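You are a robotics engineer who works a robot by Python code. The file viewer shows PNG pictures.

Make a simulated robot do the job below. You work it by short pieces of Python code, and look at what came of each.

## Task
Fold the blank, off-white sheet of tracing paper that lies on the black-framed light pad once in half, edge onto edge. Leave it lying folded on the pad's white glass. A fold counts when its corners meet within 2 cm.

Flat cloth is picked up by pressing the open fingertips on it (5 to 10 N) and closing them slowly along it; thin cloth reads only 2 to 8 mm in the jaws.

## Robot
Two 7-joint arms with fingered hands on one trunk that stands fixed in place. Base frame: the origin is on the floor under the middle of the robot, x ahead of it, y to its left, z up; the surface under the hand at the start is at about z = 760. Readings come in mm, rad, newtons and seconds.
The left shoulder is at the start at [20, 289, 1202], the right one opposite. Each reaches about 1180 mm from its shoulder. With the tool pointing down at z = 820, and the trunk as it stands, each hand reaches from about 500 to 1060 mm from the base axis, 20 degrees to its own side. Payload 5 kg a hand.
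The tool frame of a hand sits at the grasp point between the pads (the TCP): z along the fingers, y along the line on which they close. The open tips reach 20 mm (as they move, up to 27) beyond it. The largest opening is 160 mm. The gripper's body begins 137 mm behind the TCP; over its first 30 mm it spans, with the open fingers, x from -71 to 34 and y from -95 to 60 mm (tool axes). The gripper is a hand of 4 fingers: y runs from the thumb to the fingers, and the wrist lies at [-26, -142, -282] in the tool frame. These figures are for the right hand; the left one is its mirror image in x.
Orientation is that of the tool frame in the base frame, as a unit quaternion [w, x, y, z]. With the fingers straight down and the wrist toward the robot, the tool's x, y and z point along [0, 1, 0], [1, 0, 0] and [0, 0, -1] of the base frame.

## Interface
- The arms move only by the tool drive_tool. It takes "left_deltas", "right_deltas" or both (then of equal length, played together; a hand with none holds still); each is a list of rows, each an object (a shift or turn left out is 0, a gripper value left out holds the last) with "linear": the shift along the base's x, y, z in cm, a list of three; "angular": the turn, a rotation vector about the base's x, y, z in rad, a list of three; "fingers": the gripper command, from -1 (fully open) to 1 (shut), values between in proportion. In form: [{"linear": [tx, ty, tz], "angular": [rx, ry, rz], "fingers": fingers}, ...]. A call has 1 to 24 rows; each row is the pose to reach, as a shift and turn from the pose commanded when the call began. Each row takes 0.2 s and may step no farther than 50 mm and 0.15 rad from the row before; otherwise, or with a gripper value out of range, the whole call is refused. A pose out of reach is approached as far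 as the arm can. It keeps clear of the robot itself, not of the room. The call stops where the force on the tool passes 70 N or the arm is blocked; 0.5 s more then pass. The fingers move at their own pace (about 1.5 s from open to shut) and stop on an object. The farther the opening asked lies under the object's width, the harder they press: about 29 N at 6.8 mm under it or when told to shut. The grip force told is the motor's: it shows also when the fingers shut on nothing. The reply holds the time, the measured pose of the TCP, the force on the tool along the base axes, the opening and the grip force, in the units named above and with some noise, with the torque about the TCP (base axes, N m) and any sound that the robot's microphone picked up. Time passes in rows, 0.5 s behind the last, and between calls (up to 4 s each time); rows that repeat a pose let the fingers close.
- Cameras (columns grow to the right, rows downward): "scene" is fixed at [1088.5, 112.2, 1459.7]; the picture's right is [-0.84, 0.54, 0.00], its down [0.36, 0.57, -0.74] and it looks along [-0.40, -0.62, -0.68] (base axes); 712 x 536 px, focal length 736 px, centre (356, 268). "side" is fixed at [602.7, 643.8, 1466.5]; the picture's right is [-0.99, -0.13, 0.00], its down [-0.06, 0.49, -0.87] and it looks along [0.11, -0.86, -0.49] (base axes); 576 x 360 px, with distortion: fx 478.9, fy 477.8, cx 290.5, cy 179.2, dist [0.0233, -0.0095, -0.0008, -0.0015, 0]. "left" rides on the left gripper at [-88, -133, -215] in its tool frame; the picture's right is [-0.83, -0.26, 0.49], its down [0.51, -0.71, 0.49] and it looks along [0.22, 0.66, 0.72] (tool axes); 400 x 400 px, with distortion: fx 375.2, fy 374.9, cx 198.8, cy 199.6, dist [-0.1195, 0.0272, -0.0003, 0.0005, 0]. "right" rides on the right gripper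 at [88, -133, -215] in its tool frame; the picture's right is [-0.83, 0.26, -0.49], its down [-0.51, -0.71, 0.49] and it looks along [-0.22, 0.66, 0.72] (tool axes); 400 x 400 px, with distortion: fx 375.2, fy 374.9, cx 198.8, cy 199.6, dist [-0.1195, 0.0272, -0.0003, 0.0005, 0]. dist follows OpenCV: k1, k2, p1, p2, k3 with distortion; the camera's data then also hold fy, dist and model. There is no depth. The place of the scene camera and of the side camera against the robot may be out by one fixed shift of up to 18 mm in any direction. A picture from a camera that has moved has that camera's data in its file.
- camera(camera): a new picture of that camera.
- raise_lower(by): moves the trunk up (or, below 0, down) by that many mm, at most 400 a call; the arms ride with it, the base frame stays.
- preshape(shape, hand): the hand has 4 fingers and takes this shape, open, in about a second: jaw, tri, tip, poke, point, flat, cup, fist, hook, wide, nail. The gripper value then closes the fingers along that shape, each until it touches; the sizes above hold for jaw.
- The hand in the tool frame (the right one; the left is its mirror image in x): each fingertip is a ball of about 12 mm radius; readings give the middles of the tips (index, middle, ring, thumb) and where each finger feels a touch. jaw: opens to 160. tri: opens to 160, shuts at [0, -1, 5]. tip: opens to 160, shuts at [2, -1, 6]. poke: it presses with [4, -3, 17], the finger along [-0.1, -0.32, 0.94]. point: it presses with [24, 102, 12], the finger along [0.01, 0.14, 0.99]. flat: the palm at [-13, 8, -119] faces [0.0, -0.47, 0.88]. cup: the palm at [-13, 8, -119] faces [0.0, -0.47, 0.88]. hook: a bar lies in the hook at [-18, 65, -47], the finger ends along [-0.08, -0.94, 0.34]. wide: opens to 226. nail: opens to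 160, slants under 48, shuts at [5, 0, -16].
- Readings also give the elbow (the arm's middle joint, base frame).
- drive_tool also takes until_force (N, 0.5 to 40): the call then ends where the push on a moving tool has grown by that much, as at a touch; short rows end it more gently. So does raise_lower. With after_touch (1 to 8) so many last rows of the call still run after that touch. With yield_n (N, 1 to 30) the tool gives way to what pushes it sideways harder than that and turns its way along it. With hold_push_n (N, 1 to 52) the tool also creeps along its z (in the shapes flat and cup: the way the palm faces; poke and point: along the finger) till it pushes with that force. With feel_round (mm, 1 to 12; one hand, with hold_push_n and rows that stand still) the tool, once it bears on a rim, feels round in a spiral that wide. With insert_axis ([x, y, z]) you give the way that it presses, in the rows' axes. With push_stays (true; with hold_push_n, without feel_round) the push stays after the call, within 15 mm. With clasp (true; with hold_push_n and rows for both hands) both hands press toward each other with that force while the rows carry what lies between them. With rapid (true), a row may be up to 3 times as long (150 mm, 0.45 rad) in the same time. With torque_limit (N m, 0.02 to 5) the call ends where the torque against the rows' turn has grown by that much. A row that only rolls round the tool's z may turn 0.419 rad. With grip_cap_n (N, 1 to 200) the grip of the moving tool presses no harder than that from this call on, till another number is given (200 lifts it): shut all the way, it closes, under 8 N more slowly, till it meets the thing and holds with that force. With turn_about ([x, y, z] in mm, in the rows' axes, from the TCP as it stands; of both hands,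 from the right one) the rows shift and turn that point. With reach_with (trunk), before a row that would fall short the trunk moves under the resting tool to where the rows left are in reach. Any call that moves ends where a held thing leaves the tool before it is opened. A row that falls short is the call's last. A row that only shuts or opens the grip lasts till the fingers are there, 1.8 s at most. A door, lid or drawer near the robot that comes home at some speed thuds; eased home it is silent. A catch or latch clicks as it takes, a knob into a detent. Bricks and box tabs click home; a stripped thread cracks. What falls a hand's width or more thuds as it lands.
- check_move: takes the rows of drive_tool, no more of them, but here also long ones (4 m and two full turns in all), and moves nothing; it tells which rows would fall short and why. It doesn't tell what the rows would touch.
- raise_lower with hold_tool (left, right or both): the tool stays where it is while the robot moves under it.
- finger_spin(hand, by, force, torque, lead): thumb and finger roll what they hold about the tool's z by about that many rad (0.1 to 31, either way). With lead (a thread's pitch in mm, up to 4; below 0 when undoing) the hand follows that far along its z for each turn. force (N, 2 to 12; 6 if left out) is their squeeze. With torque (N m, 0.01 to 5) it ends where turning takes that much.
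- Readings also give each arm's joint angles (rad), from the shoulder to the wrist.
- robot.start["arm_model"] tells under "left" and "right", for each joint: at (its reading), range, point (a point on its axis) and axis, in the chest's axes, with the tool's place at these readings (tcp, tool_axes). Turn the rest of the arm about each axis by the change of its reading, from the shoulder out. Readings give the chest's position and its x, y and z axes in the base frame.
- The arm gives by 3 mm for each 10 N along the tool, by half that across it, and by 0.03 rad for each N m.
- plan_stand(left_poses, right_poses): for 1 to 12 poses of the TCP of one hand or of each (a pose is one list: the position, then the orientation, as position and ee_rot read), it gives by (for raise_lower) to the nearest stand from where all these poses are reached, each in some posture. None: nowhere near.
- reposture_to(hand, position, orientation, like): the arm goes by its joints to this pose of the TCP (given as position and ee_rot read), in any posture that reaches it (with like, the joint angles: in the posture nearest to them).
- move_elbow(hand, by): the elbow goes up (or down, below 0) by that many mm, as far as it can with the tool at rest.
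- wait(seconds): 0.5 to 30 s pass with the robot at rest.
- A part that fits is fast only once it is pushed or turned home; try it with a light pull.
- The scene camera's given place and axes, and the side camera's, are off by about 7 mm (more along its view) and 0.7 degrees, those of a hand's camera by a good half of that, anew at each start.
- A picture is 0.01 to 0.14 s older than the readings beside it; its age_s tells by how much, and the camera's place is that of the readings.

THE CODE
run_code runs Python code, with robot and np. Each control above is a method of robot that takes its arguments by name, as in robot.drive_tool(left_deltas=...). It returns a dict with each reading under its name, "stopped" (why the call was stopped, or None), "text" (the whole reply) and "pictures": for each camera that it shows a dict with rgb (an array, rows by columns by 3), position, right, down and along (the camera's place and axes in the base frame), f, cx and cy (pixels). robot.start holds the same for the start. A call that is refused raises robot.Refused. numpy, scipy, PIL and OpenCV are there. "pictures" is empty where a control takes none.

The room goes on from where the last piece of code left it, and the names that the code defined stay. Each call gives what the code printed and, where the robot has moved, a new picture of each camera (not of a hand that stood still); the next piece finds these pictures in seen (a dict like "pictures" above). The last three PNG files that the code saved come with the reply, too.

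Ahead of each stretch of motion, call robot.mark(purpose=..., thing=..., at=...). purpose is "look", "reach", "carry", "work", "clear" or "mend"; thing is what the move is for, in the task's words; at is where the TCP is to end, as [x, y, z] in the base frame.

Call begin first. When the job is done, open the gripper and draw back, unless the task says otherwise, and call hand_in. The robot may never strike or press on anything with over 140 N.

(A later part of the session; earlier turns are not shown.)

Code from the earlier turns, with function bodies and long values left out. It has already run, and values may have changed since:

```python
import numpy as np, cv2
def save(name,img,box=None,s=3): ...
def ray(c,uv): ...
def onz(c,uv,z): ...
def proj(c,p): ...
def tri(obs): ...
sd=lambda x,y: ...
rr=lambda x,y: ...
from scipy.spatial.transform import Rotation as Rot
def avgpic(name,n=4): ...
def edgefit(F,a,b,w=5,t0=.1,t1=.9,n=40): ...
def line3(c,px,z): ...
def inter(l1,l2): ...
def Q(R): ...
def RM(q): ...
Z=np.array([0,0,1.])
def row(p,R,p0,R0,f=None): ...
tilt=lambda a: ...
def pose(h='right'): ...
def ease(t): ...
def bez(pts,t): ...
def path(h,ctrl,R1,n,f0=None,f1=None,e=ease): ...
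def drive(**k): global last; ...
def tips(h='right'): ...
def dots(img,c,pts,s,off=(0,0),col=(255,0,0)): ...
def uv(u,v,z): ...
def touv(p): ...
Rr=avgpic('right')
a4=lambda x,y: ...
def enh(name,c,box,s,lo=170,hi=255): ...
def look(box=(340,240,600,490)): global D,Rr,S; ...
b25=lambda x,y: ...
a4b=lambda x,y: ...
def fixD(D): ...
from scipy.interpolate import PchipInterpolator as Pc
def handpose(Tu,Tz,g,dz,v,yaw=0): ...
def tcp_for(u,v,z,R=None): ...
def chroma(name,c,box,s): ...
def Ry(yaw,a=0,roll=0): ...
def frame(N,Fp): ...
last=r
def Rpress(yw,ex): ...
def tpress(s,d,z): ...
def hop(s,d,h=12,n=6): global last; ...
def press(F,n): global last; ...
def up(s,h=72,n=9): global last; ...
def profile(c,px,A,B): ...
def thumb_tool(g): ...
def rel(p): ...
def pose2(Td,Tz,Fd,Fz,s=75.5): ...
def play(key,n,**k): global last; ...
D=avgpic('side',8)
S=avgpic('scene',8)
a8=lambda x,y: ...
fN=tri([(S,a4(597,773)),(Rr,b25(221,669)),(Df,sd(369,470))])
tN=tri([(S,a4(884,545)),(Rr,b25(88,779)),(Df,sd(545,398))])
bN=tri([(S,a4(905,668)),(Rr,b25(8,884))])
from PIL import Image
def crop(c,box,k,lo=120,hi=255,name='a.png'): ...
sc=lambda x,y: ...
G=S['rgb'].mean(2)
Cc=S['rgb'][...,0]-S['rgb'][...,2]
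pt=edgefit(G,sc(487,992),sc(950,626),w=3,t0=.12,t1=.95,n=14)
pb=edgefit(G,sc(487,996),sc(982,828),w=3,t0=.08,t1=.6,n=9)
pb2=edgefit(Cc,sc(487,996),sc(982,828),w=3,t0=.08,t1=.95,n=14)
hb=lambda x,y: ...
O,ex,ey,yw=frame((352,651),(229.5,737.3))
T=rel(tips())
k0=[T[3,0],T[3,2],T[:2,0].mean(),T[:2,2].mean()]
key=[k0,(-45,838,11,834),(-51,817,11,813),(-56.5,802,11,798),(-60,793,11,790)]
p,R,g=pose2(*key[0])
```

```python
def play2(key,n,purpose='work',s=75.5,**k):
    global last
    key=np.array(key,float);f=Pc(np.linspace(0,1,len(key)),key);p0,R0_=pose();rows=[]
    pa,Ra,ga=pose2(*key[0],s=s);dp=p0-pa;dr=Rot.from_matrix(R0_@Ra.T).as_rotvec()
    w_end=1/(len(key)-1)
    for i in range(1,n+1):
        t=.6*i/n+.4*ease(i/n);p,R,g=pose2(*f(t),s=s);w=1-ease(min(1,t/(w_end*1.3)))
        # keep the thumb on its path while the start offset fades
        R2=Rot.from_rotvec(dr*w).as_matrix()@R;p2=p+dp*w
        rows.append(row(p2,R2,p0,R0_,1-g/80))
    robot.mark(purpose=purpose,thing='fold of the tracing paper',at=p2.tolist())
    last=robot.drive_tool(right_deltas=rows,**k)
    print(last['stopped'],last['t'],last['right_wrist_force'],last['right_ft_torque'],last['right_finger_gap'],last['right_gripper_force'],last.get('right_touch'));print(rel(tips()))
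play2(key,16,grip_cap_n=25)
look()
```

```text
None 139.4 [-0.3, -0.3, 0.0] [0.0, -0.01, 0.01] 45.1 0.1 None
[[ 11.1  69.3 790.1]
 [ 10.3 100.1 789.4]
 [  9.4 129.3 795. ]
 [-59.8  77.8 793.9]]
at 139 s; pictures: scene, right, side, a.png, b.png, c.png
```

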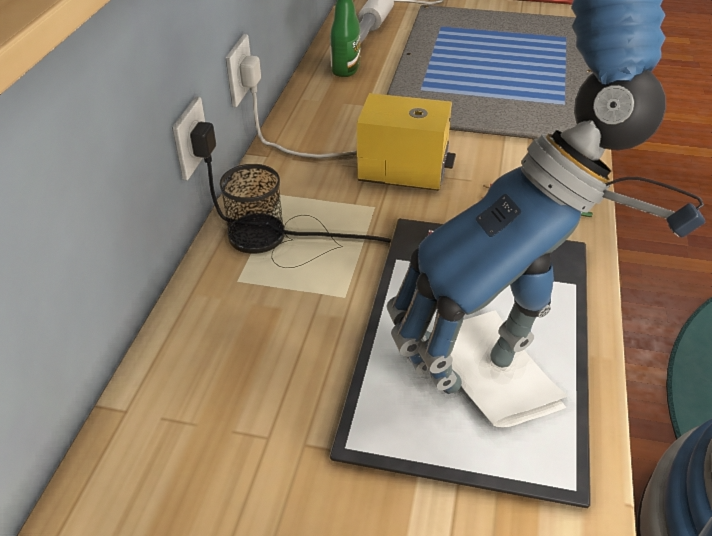

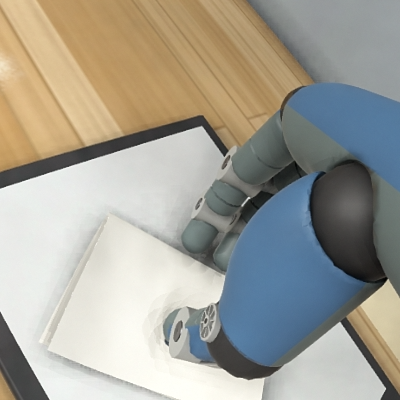

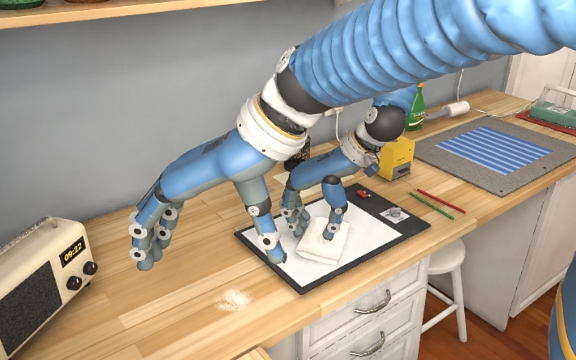

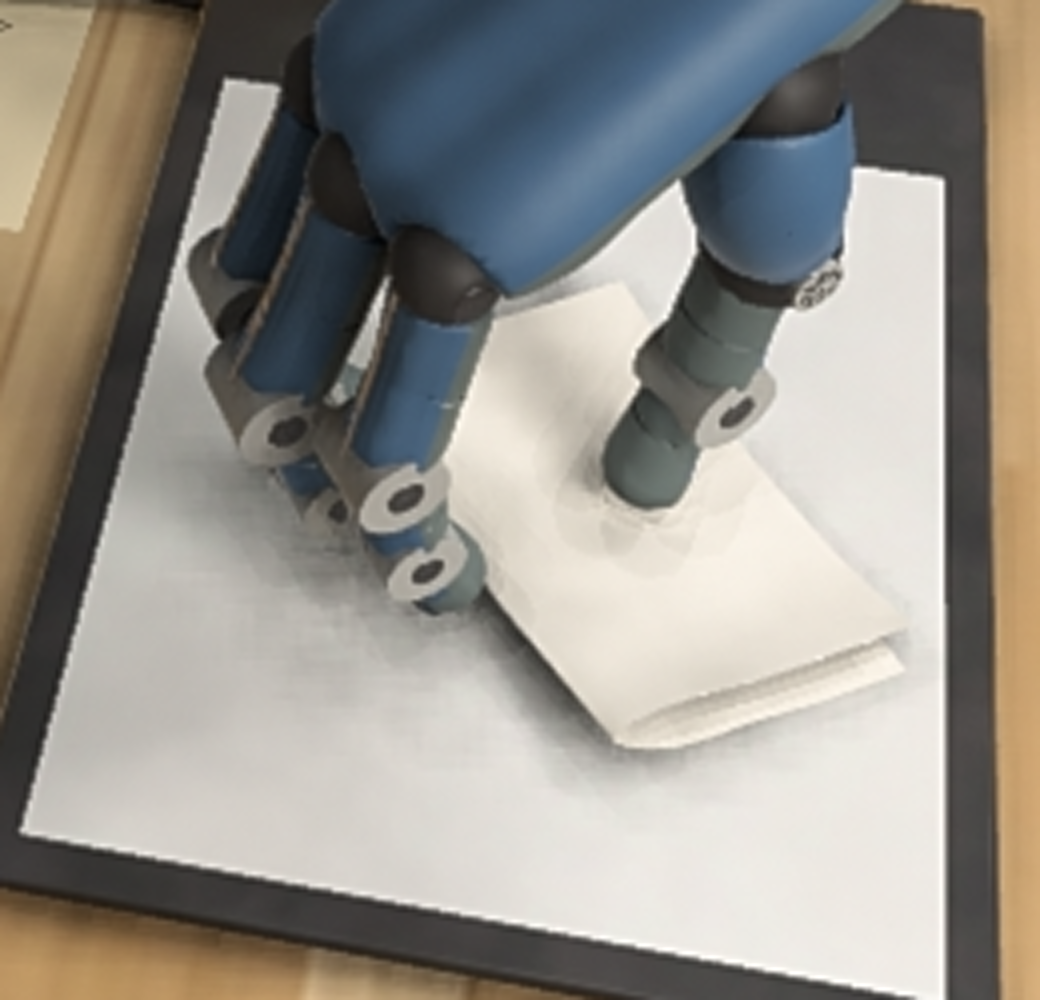

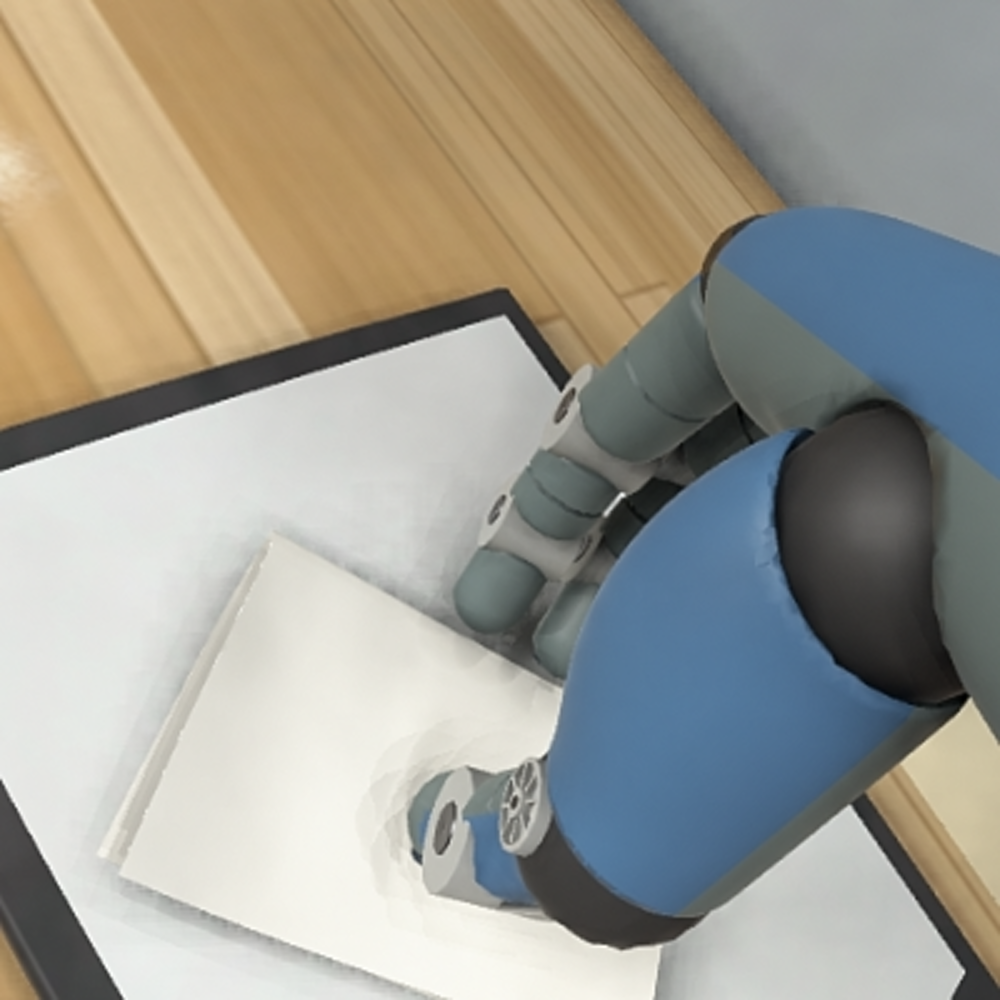

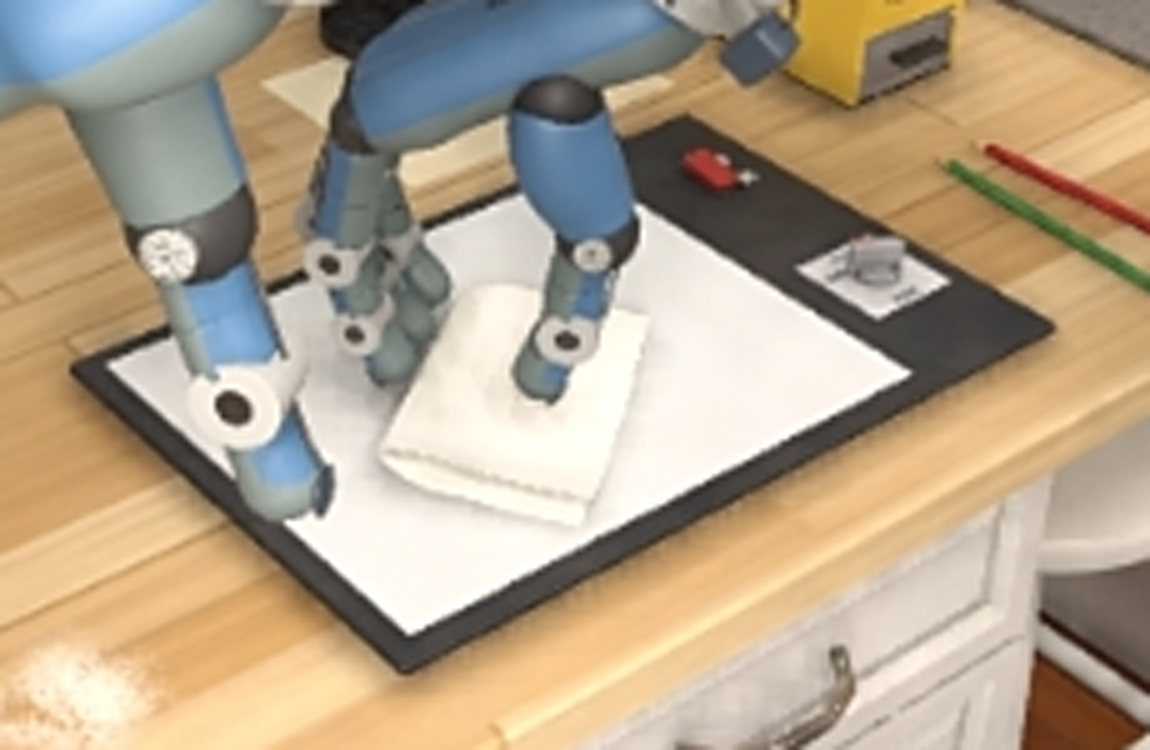

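```python
Df=fixD(D)
def T3(n,obs):
    p,e=tri(obs);print(n,rel(p)[0],np.array(e));return p
fN=T3('foldN',[(S,a4(613,741)),(Rr,b25(273,533)),(Df,sd(381,459))])
tN=T3('topN',[(S,a4(911,628)),(Rr,b25(120,875)),(Df,sd(592,502))])
bN=T3('botN',[(S,a4(906,668)),(Rr,b25(99,855)),(Df,sd(582,525))])
tF=T3('topF',[(S,a4(622,281)),(Df,sd(649,315))])
for q in [(273,533),(350,575),(430,618),(500,657),(558,687)]:
    print(rel(onz(Rr,b25(*q),780)),rel(onz(Rr,b25(*q),785)))
crop(S,(440,350,580,440),8,140,250,'a.png');
crop(D,(285,205,360,275),13,150,255,'b.png');
```

```text
foldN [ -5.6   0.5 786.9] [0.5 1.3 1.1]
topN [-103.7    2.8  784.2] [1.7 2.2 1.4]
botN [-100.2   -3.   774.7] [1.7 2.7 1.6]
topF [-100.4  153.8  784.1] [0.6 0.6]
[[  0.2   1.5 780. ]] [[ -3.    1.2 785. ]]
[[ -0.4  27.1 780. ]] [[ -3.5  26.3 785. ]]
[[ -0.9  54.6 780. ]] [[ -4.   53.1 785. ]]
[[ -2.   79.7 780. ]] [[ -5.   77.8 785. ]]
[[ -2.1 101.2 780. ]] [[ -5.2  98.8 785. ]]
at 139 s; pictures: a.png, b.png
```

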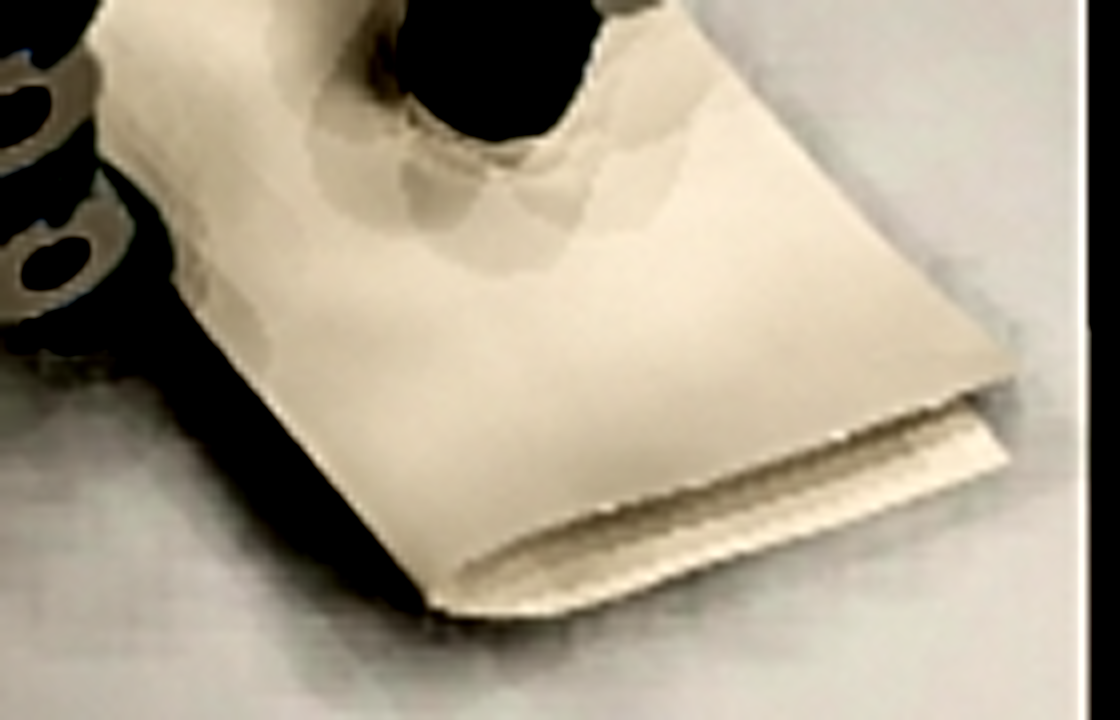

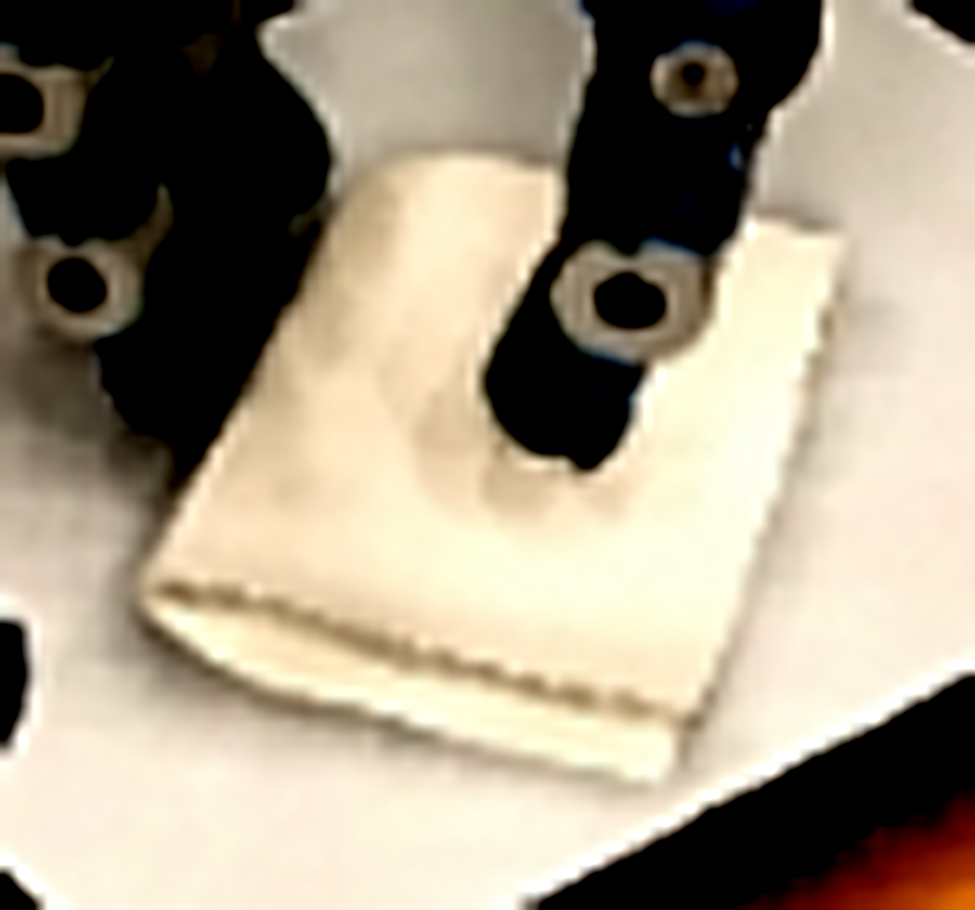

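```python
s8=lambda x,y:(440+(x+.5)/8-.5,350+(y+.5)/8-.5)
def curve3(pxS,cam2,poly2):
    out=[]
    poly2=np.array(poly2,float)
    dense=np.vstack([np.linspace(poly2[i],poly2[i+1],60) for i in range(len(poly2)-1)])
    for q in pxS:
        zs=np.arange(768,810,.25);P=np.array([onz(S,q,z) for z in zs]);pp=proj(cam2,P)
        d=np.linalg.norm(pp[:,None]-dense[None],axis=2).min(1);out.append(rel(P[d.argmin()])[0])
    return np.array(out)
crop(Rr,(25,200,135,365),6,170,255,'a.png')
top=[s8(*q) for q in [(425,604),(470,566),(520,540),(570,521),(610,510),(700,481),(780,456),(840,437),(930,407),(1018,378)]]
bot=[s8(*q) for q in [(425,604),(470,614),(520,619),(570,613),(620,598),(700,571),(800,536),(900,500),(1008,462)]]
print(curve3(top,Rr,[b25(273,533),b25(240,610),b25(195,700),b25(155,790),b25(120,875)]).T)
print(curve3(bot,Rr,[b25(273,533),b25(225,610),b25(176,700),b25(130,790),b25(99,855)]).T)
print(profile(S,top,fN,tN).T);print(profile(S,bot,fN,bN).T)
```

```text
[[  -6.7  -12.8  -20.8  -29.2  -35.8  -50.6  -64.1  -74.6  -90.8 -103.6]
 [   1.4    1.2    1.5    2.     2.     2.1    2.3    2.7    3.6    1.5]
 [ 785.   790.8  792.   791.2  790.2  789.   787.5  786.   783.5  786.2]]
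[[ -6.3 -14.  -22.4 -30.6 -38.7 -51.8 -68.1 -84.9 -99.9]
 [  1.    0.4  -0.2  -0.7  -0.9  -1.1  -1.5  -1.5  -4.7]
 [785.7 780.  775.  772.5 772.  771.5 771.5 771.2 776.2]]
[[  0.3   6.8  14.6  22.7  29.4  44.5  58.1  68.4  84.   99.5]
 [786.6 791.7 793.2 793.  791.8 790.1 788.4 787.1 785.6 784. ]]
[[  0.3   8.2  16.9  25.3  33.3  46.2  62.3  78.5  96.2]
 [786.6 780.4 774.9 772.1 771.7 771.7 772.1 772.7 773.2]]
at 139 s; pictures: a.png
```

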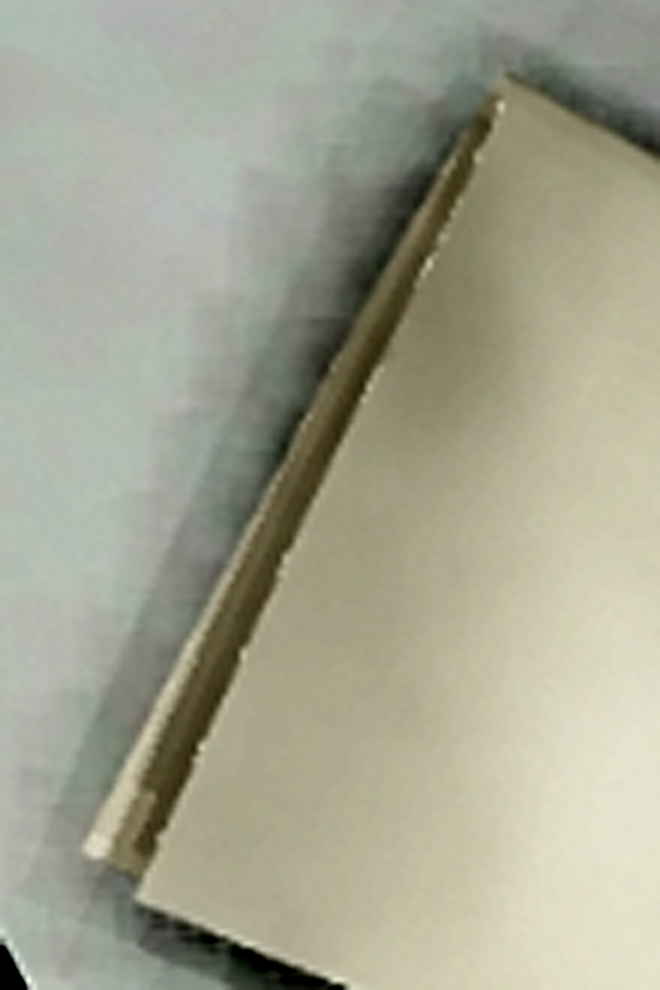

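```python
def play3(key,n,purpose='work',lin=.6,**k):
    global last
    key=np.array(key,float);f=Pc(np.linspace(0,1,len(key)),key);p0,R0_=pose();rows=[]
    pa,Ra,ga=pose2(*key[0]);dp=p0-pa;dr=Rot.from_matrix(R0_@Ra.T).as_rotvec()
    w_end=1/(len(key)-1)
    for i in range(1,n+1):
        t=lin*i/n+(1-lin)*ease(i/n);p,R,g=pose2(*f(t));w=1-ease(min(1,t/w_end))
        R2=Rot.from_rotvec(dr*w).as_matrix()@R;p2=p+dp*w
        rows.append(row(p2,R2,p0,R0_,np.clip(1-g/80,-1,1)))
    robot.mark(purpose=purpose,thing='fold of the tracing paper',at=p2.tolist())
    last=robot.drive_tool(right_deltas=rows,**k);rep()
def rep():
    print(last['stopped'],last['t'],last['right_wrist_force'],last['right_ft_torque'],last['right_finger_gap'],last['right_gripper_force'],last.get('right_touch'));print(rel(tips()))
def now():
    T=rel(tips());return (T[3,0],T[3,2],T[:2,0].mean(),T[:2,2].mean(),T[3,1]-2.3)
key=[now(),(-55,812,10,808,75.5),(-46,838,2,834,70),(-45,842,-6,836,42),(-48,832,-11,825,18),(-56,815,-18,808,17),(-61,803,-22.5,796,17)]
play3(key,18)
look()
```

```text
None 143.4 [-0.5, -0.4, 0.0] [0.0, 0.0, -0.02] 13.0 0.0 None
[[-23.6   5.8 796.1]
 [-24.4  35.2 796.3]
 [-23.   66.  800.9]
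 [-61.2  15.2 803.2]]
at 143 s; pictures: scene, right, side, a.png, b.png, c.png
```

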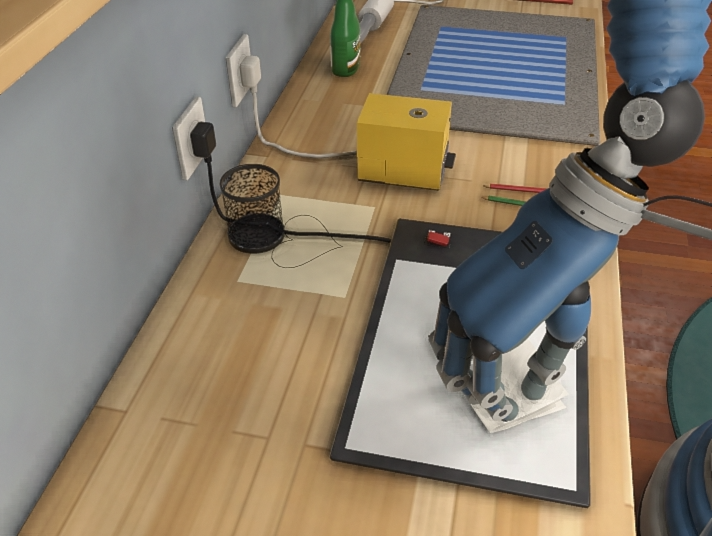

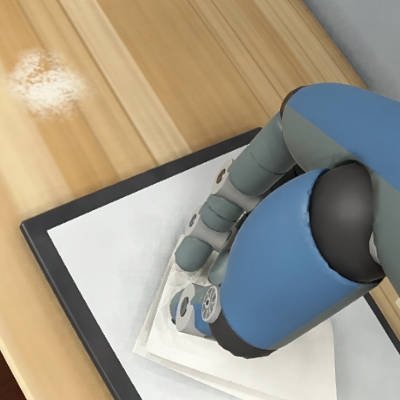

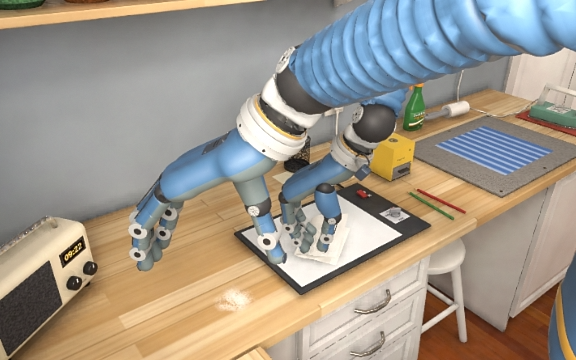

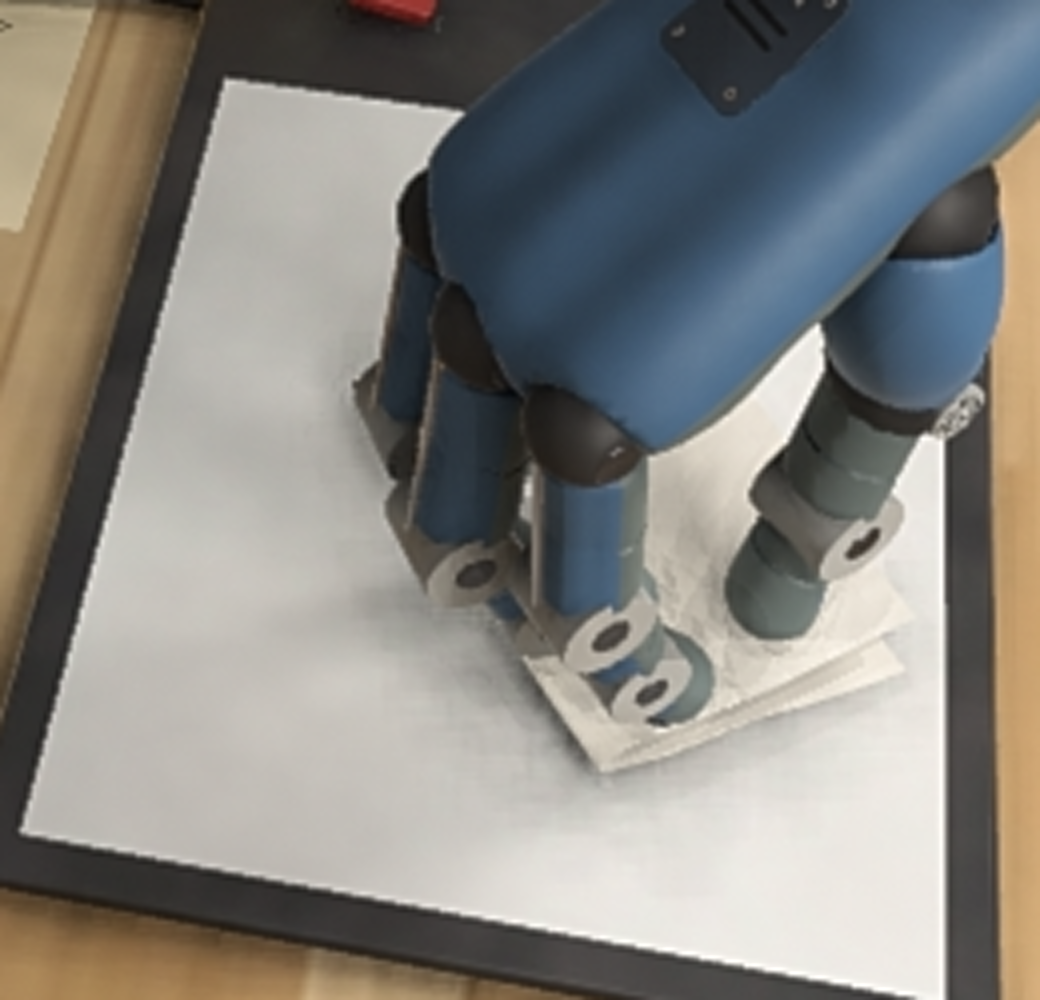

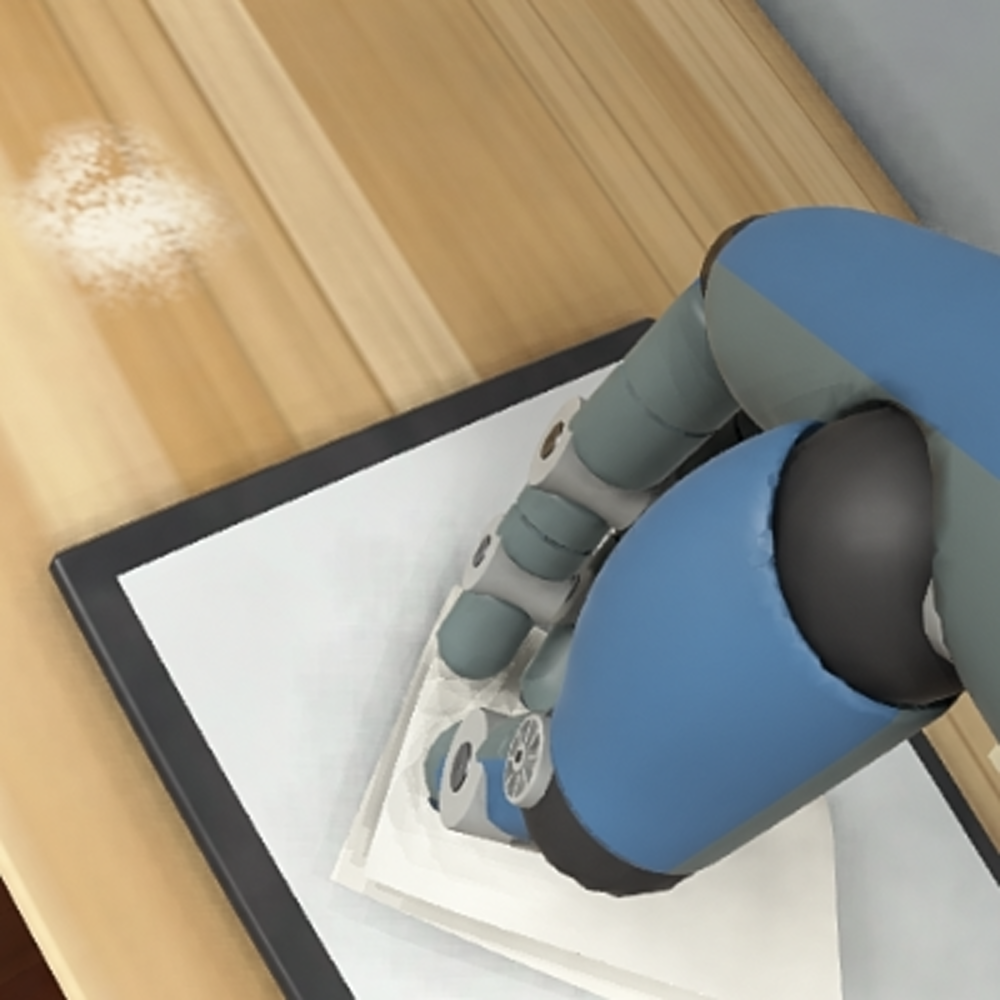

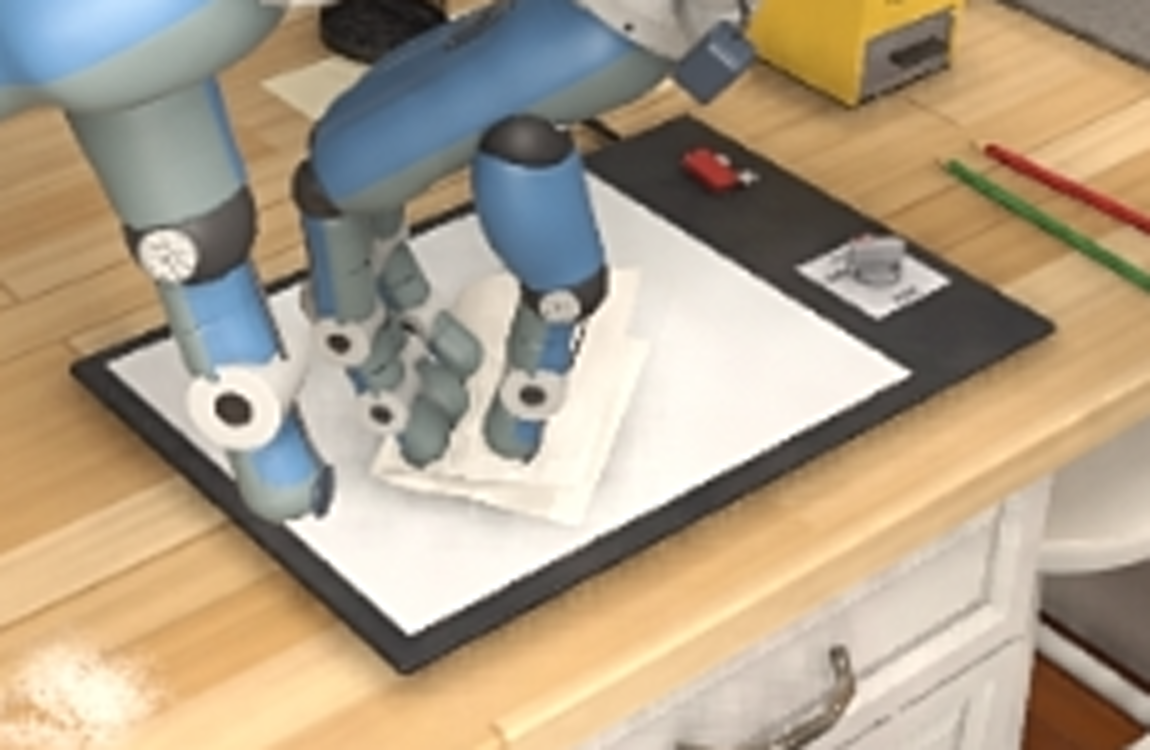

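```python
p0,R0=pose()
robot.mark(purpose='work',thing='fold of the tracing paper',at=(p0-10*Z).tolist())
rows=[{'linear':[0,0,-z/10]} for z in (3,6,8)]+[{'linear':[0,0,-.8]}]*9
last=robot.drive_tool(right_deltas=rows,hold_push_n=14);rep();print(last['text'][-600:])
look()
```

```text
None 146.5 [-4.4, -2.2, 15.9] [-0.06, -0.19, 0.04] 13.1 0.0 [[16.8, 19.5, 20.1], None, None, None]
[[-22.6   5.4 785.9]
 [-21.7  35.9 785.4]
 [-22.5  64.9 791.6]
 [-60.7  14.1 793.6]]
09, -3.04, 16.44]
right_ft_torque: [-0.06, -0.19, 0.04]
right_finger_gap: 13.1
right_gripper_force: 0.0
right_shape: jaw
right_fingertips: [[10.1, 18.4, 7.2], [-20.4, 20.3, 7.2], [-49.3, 19.7, 0.7], [0.2, -20.1, 4.1]]
right_touch: [[16.8, 19.5, 20.1], -, -, -]
right_joint angles: [2.238, 0.314, 0.398, 2.009, -2.084, -0.613, 2.082]
right_elbow: [376.9, -413.4, 1443.3]
right joints allow a turn about the tool's z of: [2.618, -3.84]
trunk travel left (down, up): [-204.0, 486.0]
chest position: [30.6, -0.8, 1202.4]
chest axes: [[0.9997, 0.0, -0.0261], [0.0, 1.0, 0.0004], [0.0261, -0.0004, 0.9997]]
at 147 s; pictures: scene, right, side, a.png, b.png, c.png
```

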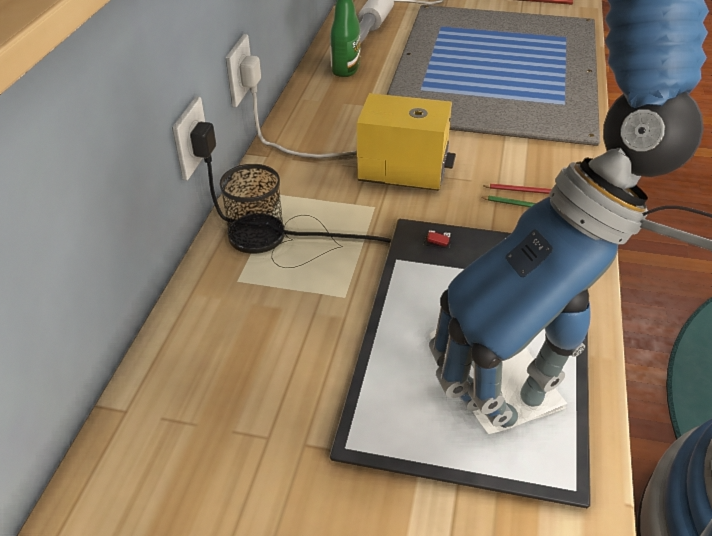

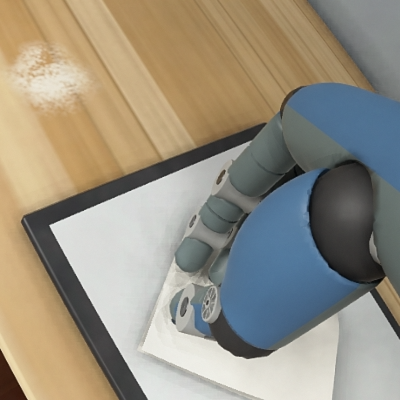

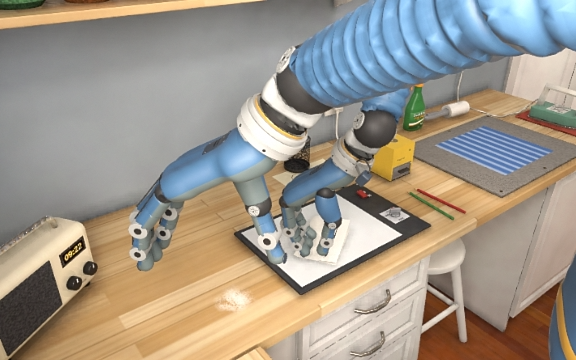

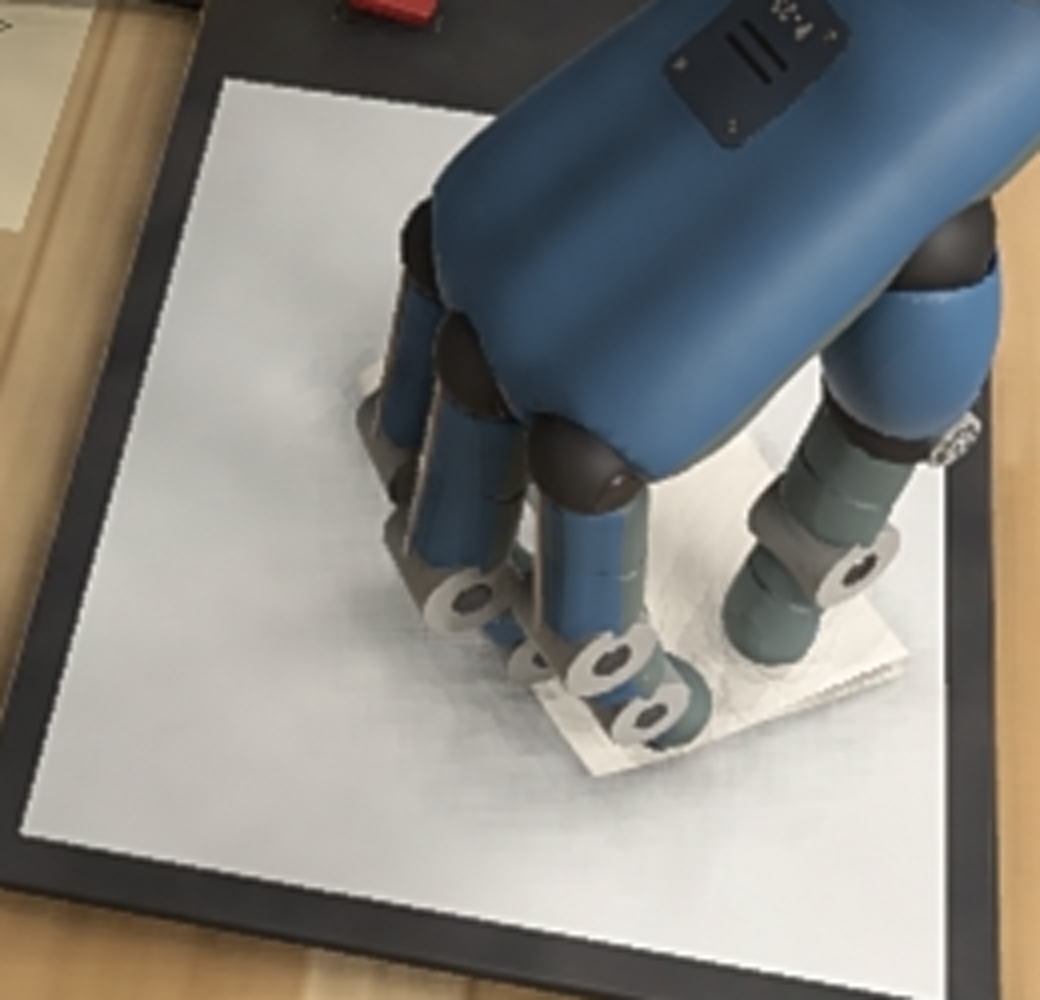

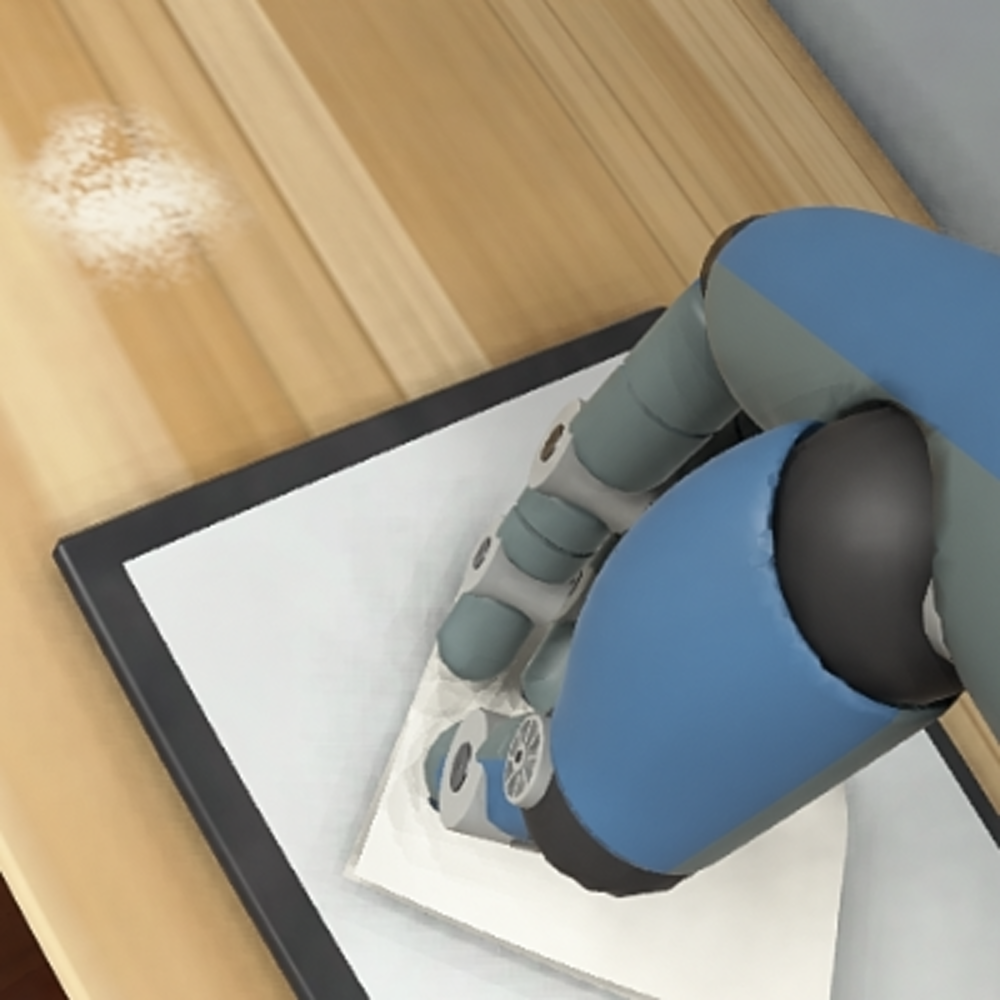

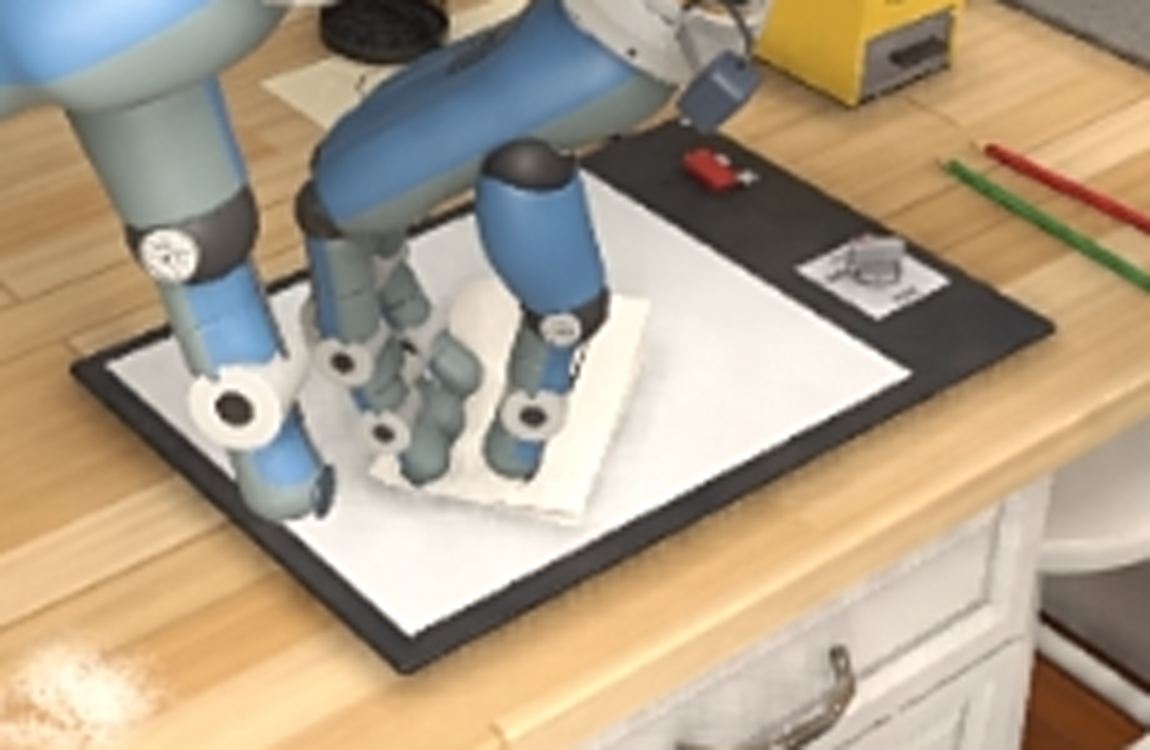

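```python
key=[now(),(-58,816,-20,808,13),(-50,840,-13,833,22),(-46,852,-10,843,50),(-45,850,-10,840,72)]
play3(key,10)
look()
```

```text
None 149.8 [0.7, 0.4, 0.5] [0.0, 0.0, 0.0] 12.4 0.0 None
[[ -9.8  64.5 833.2]
 [-11.3  94.3 834.4]
 [ -9.7 124.  838.1]
 [-47.2  73.9 845.4]]
at 150 s; pictures: scene, right, side, a.png, b.png, c.png
```

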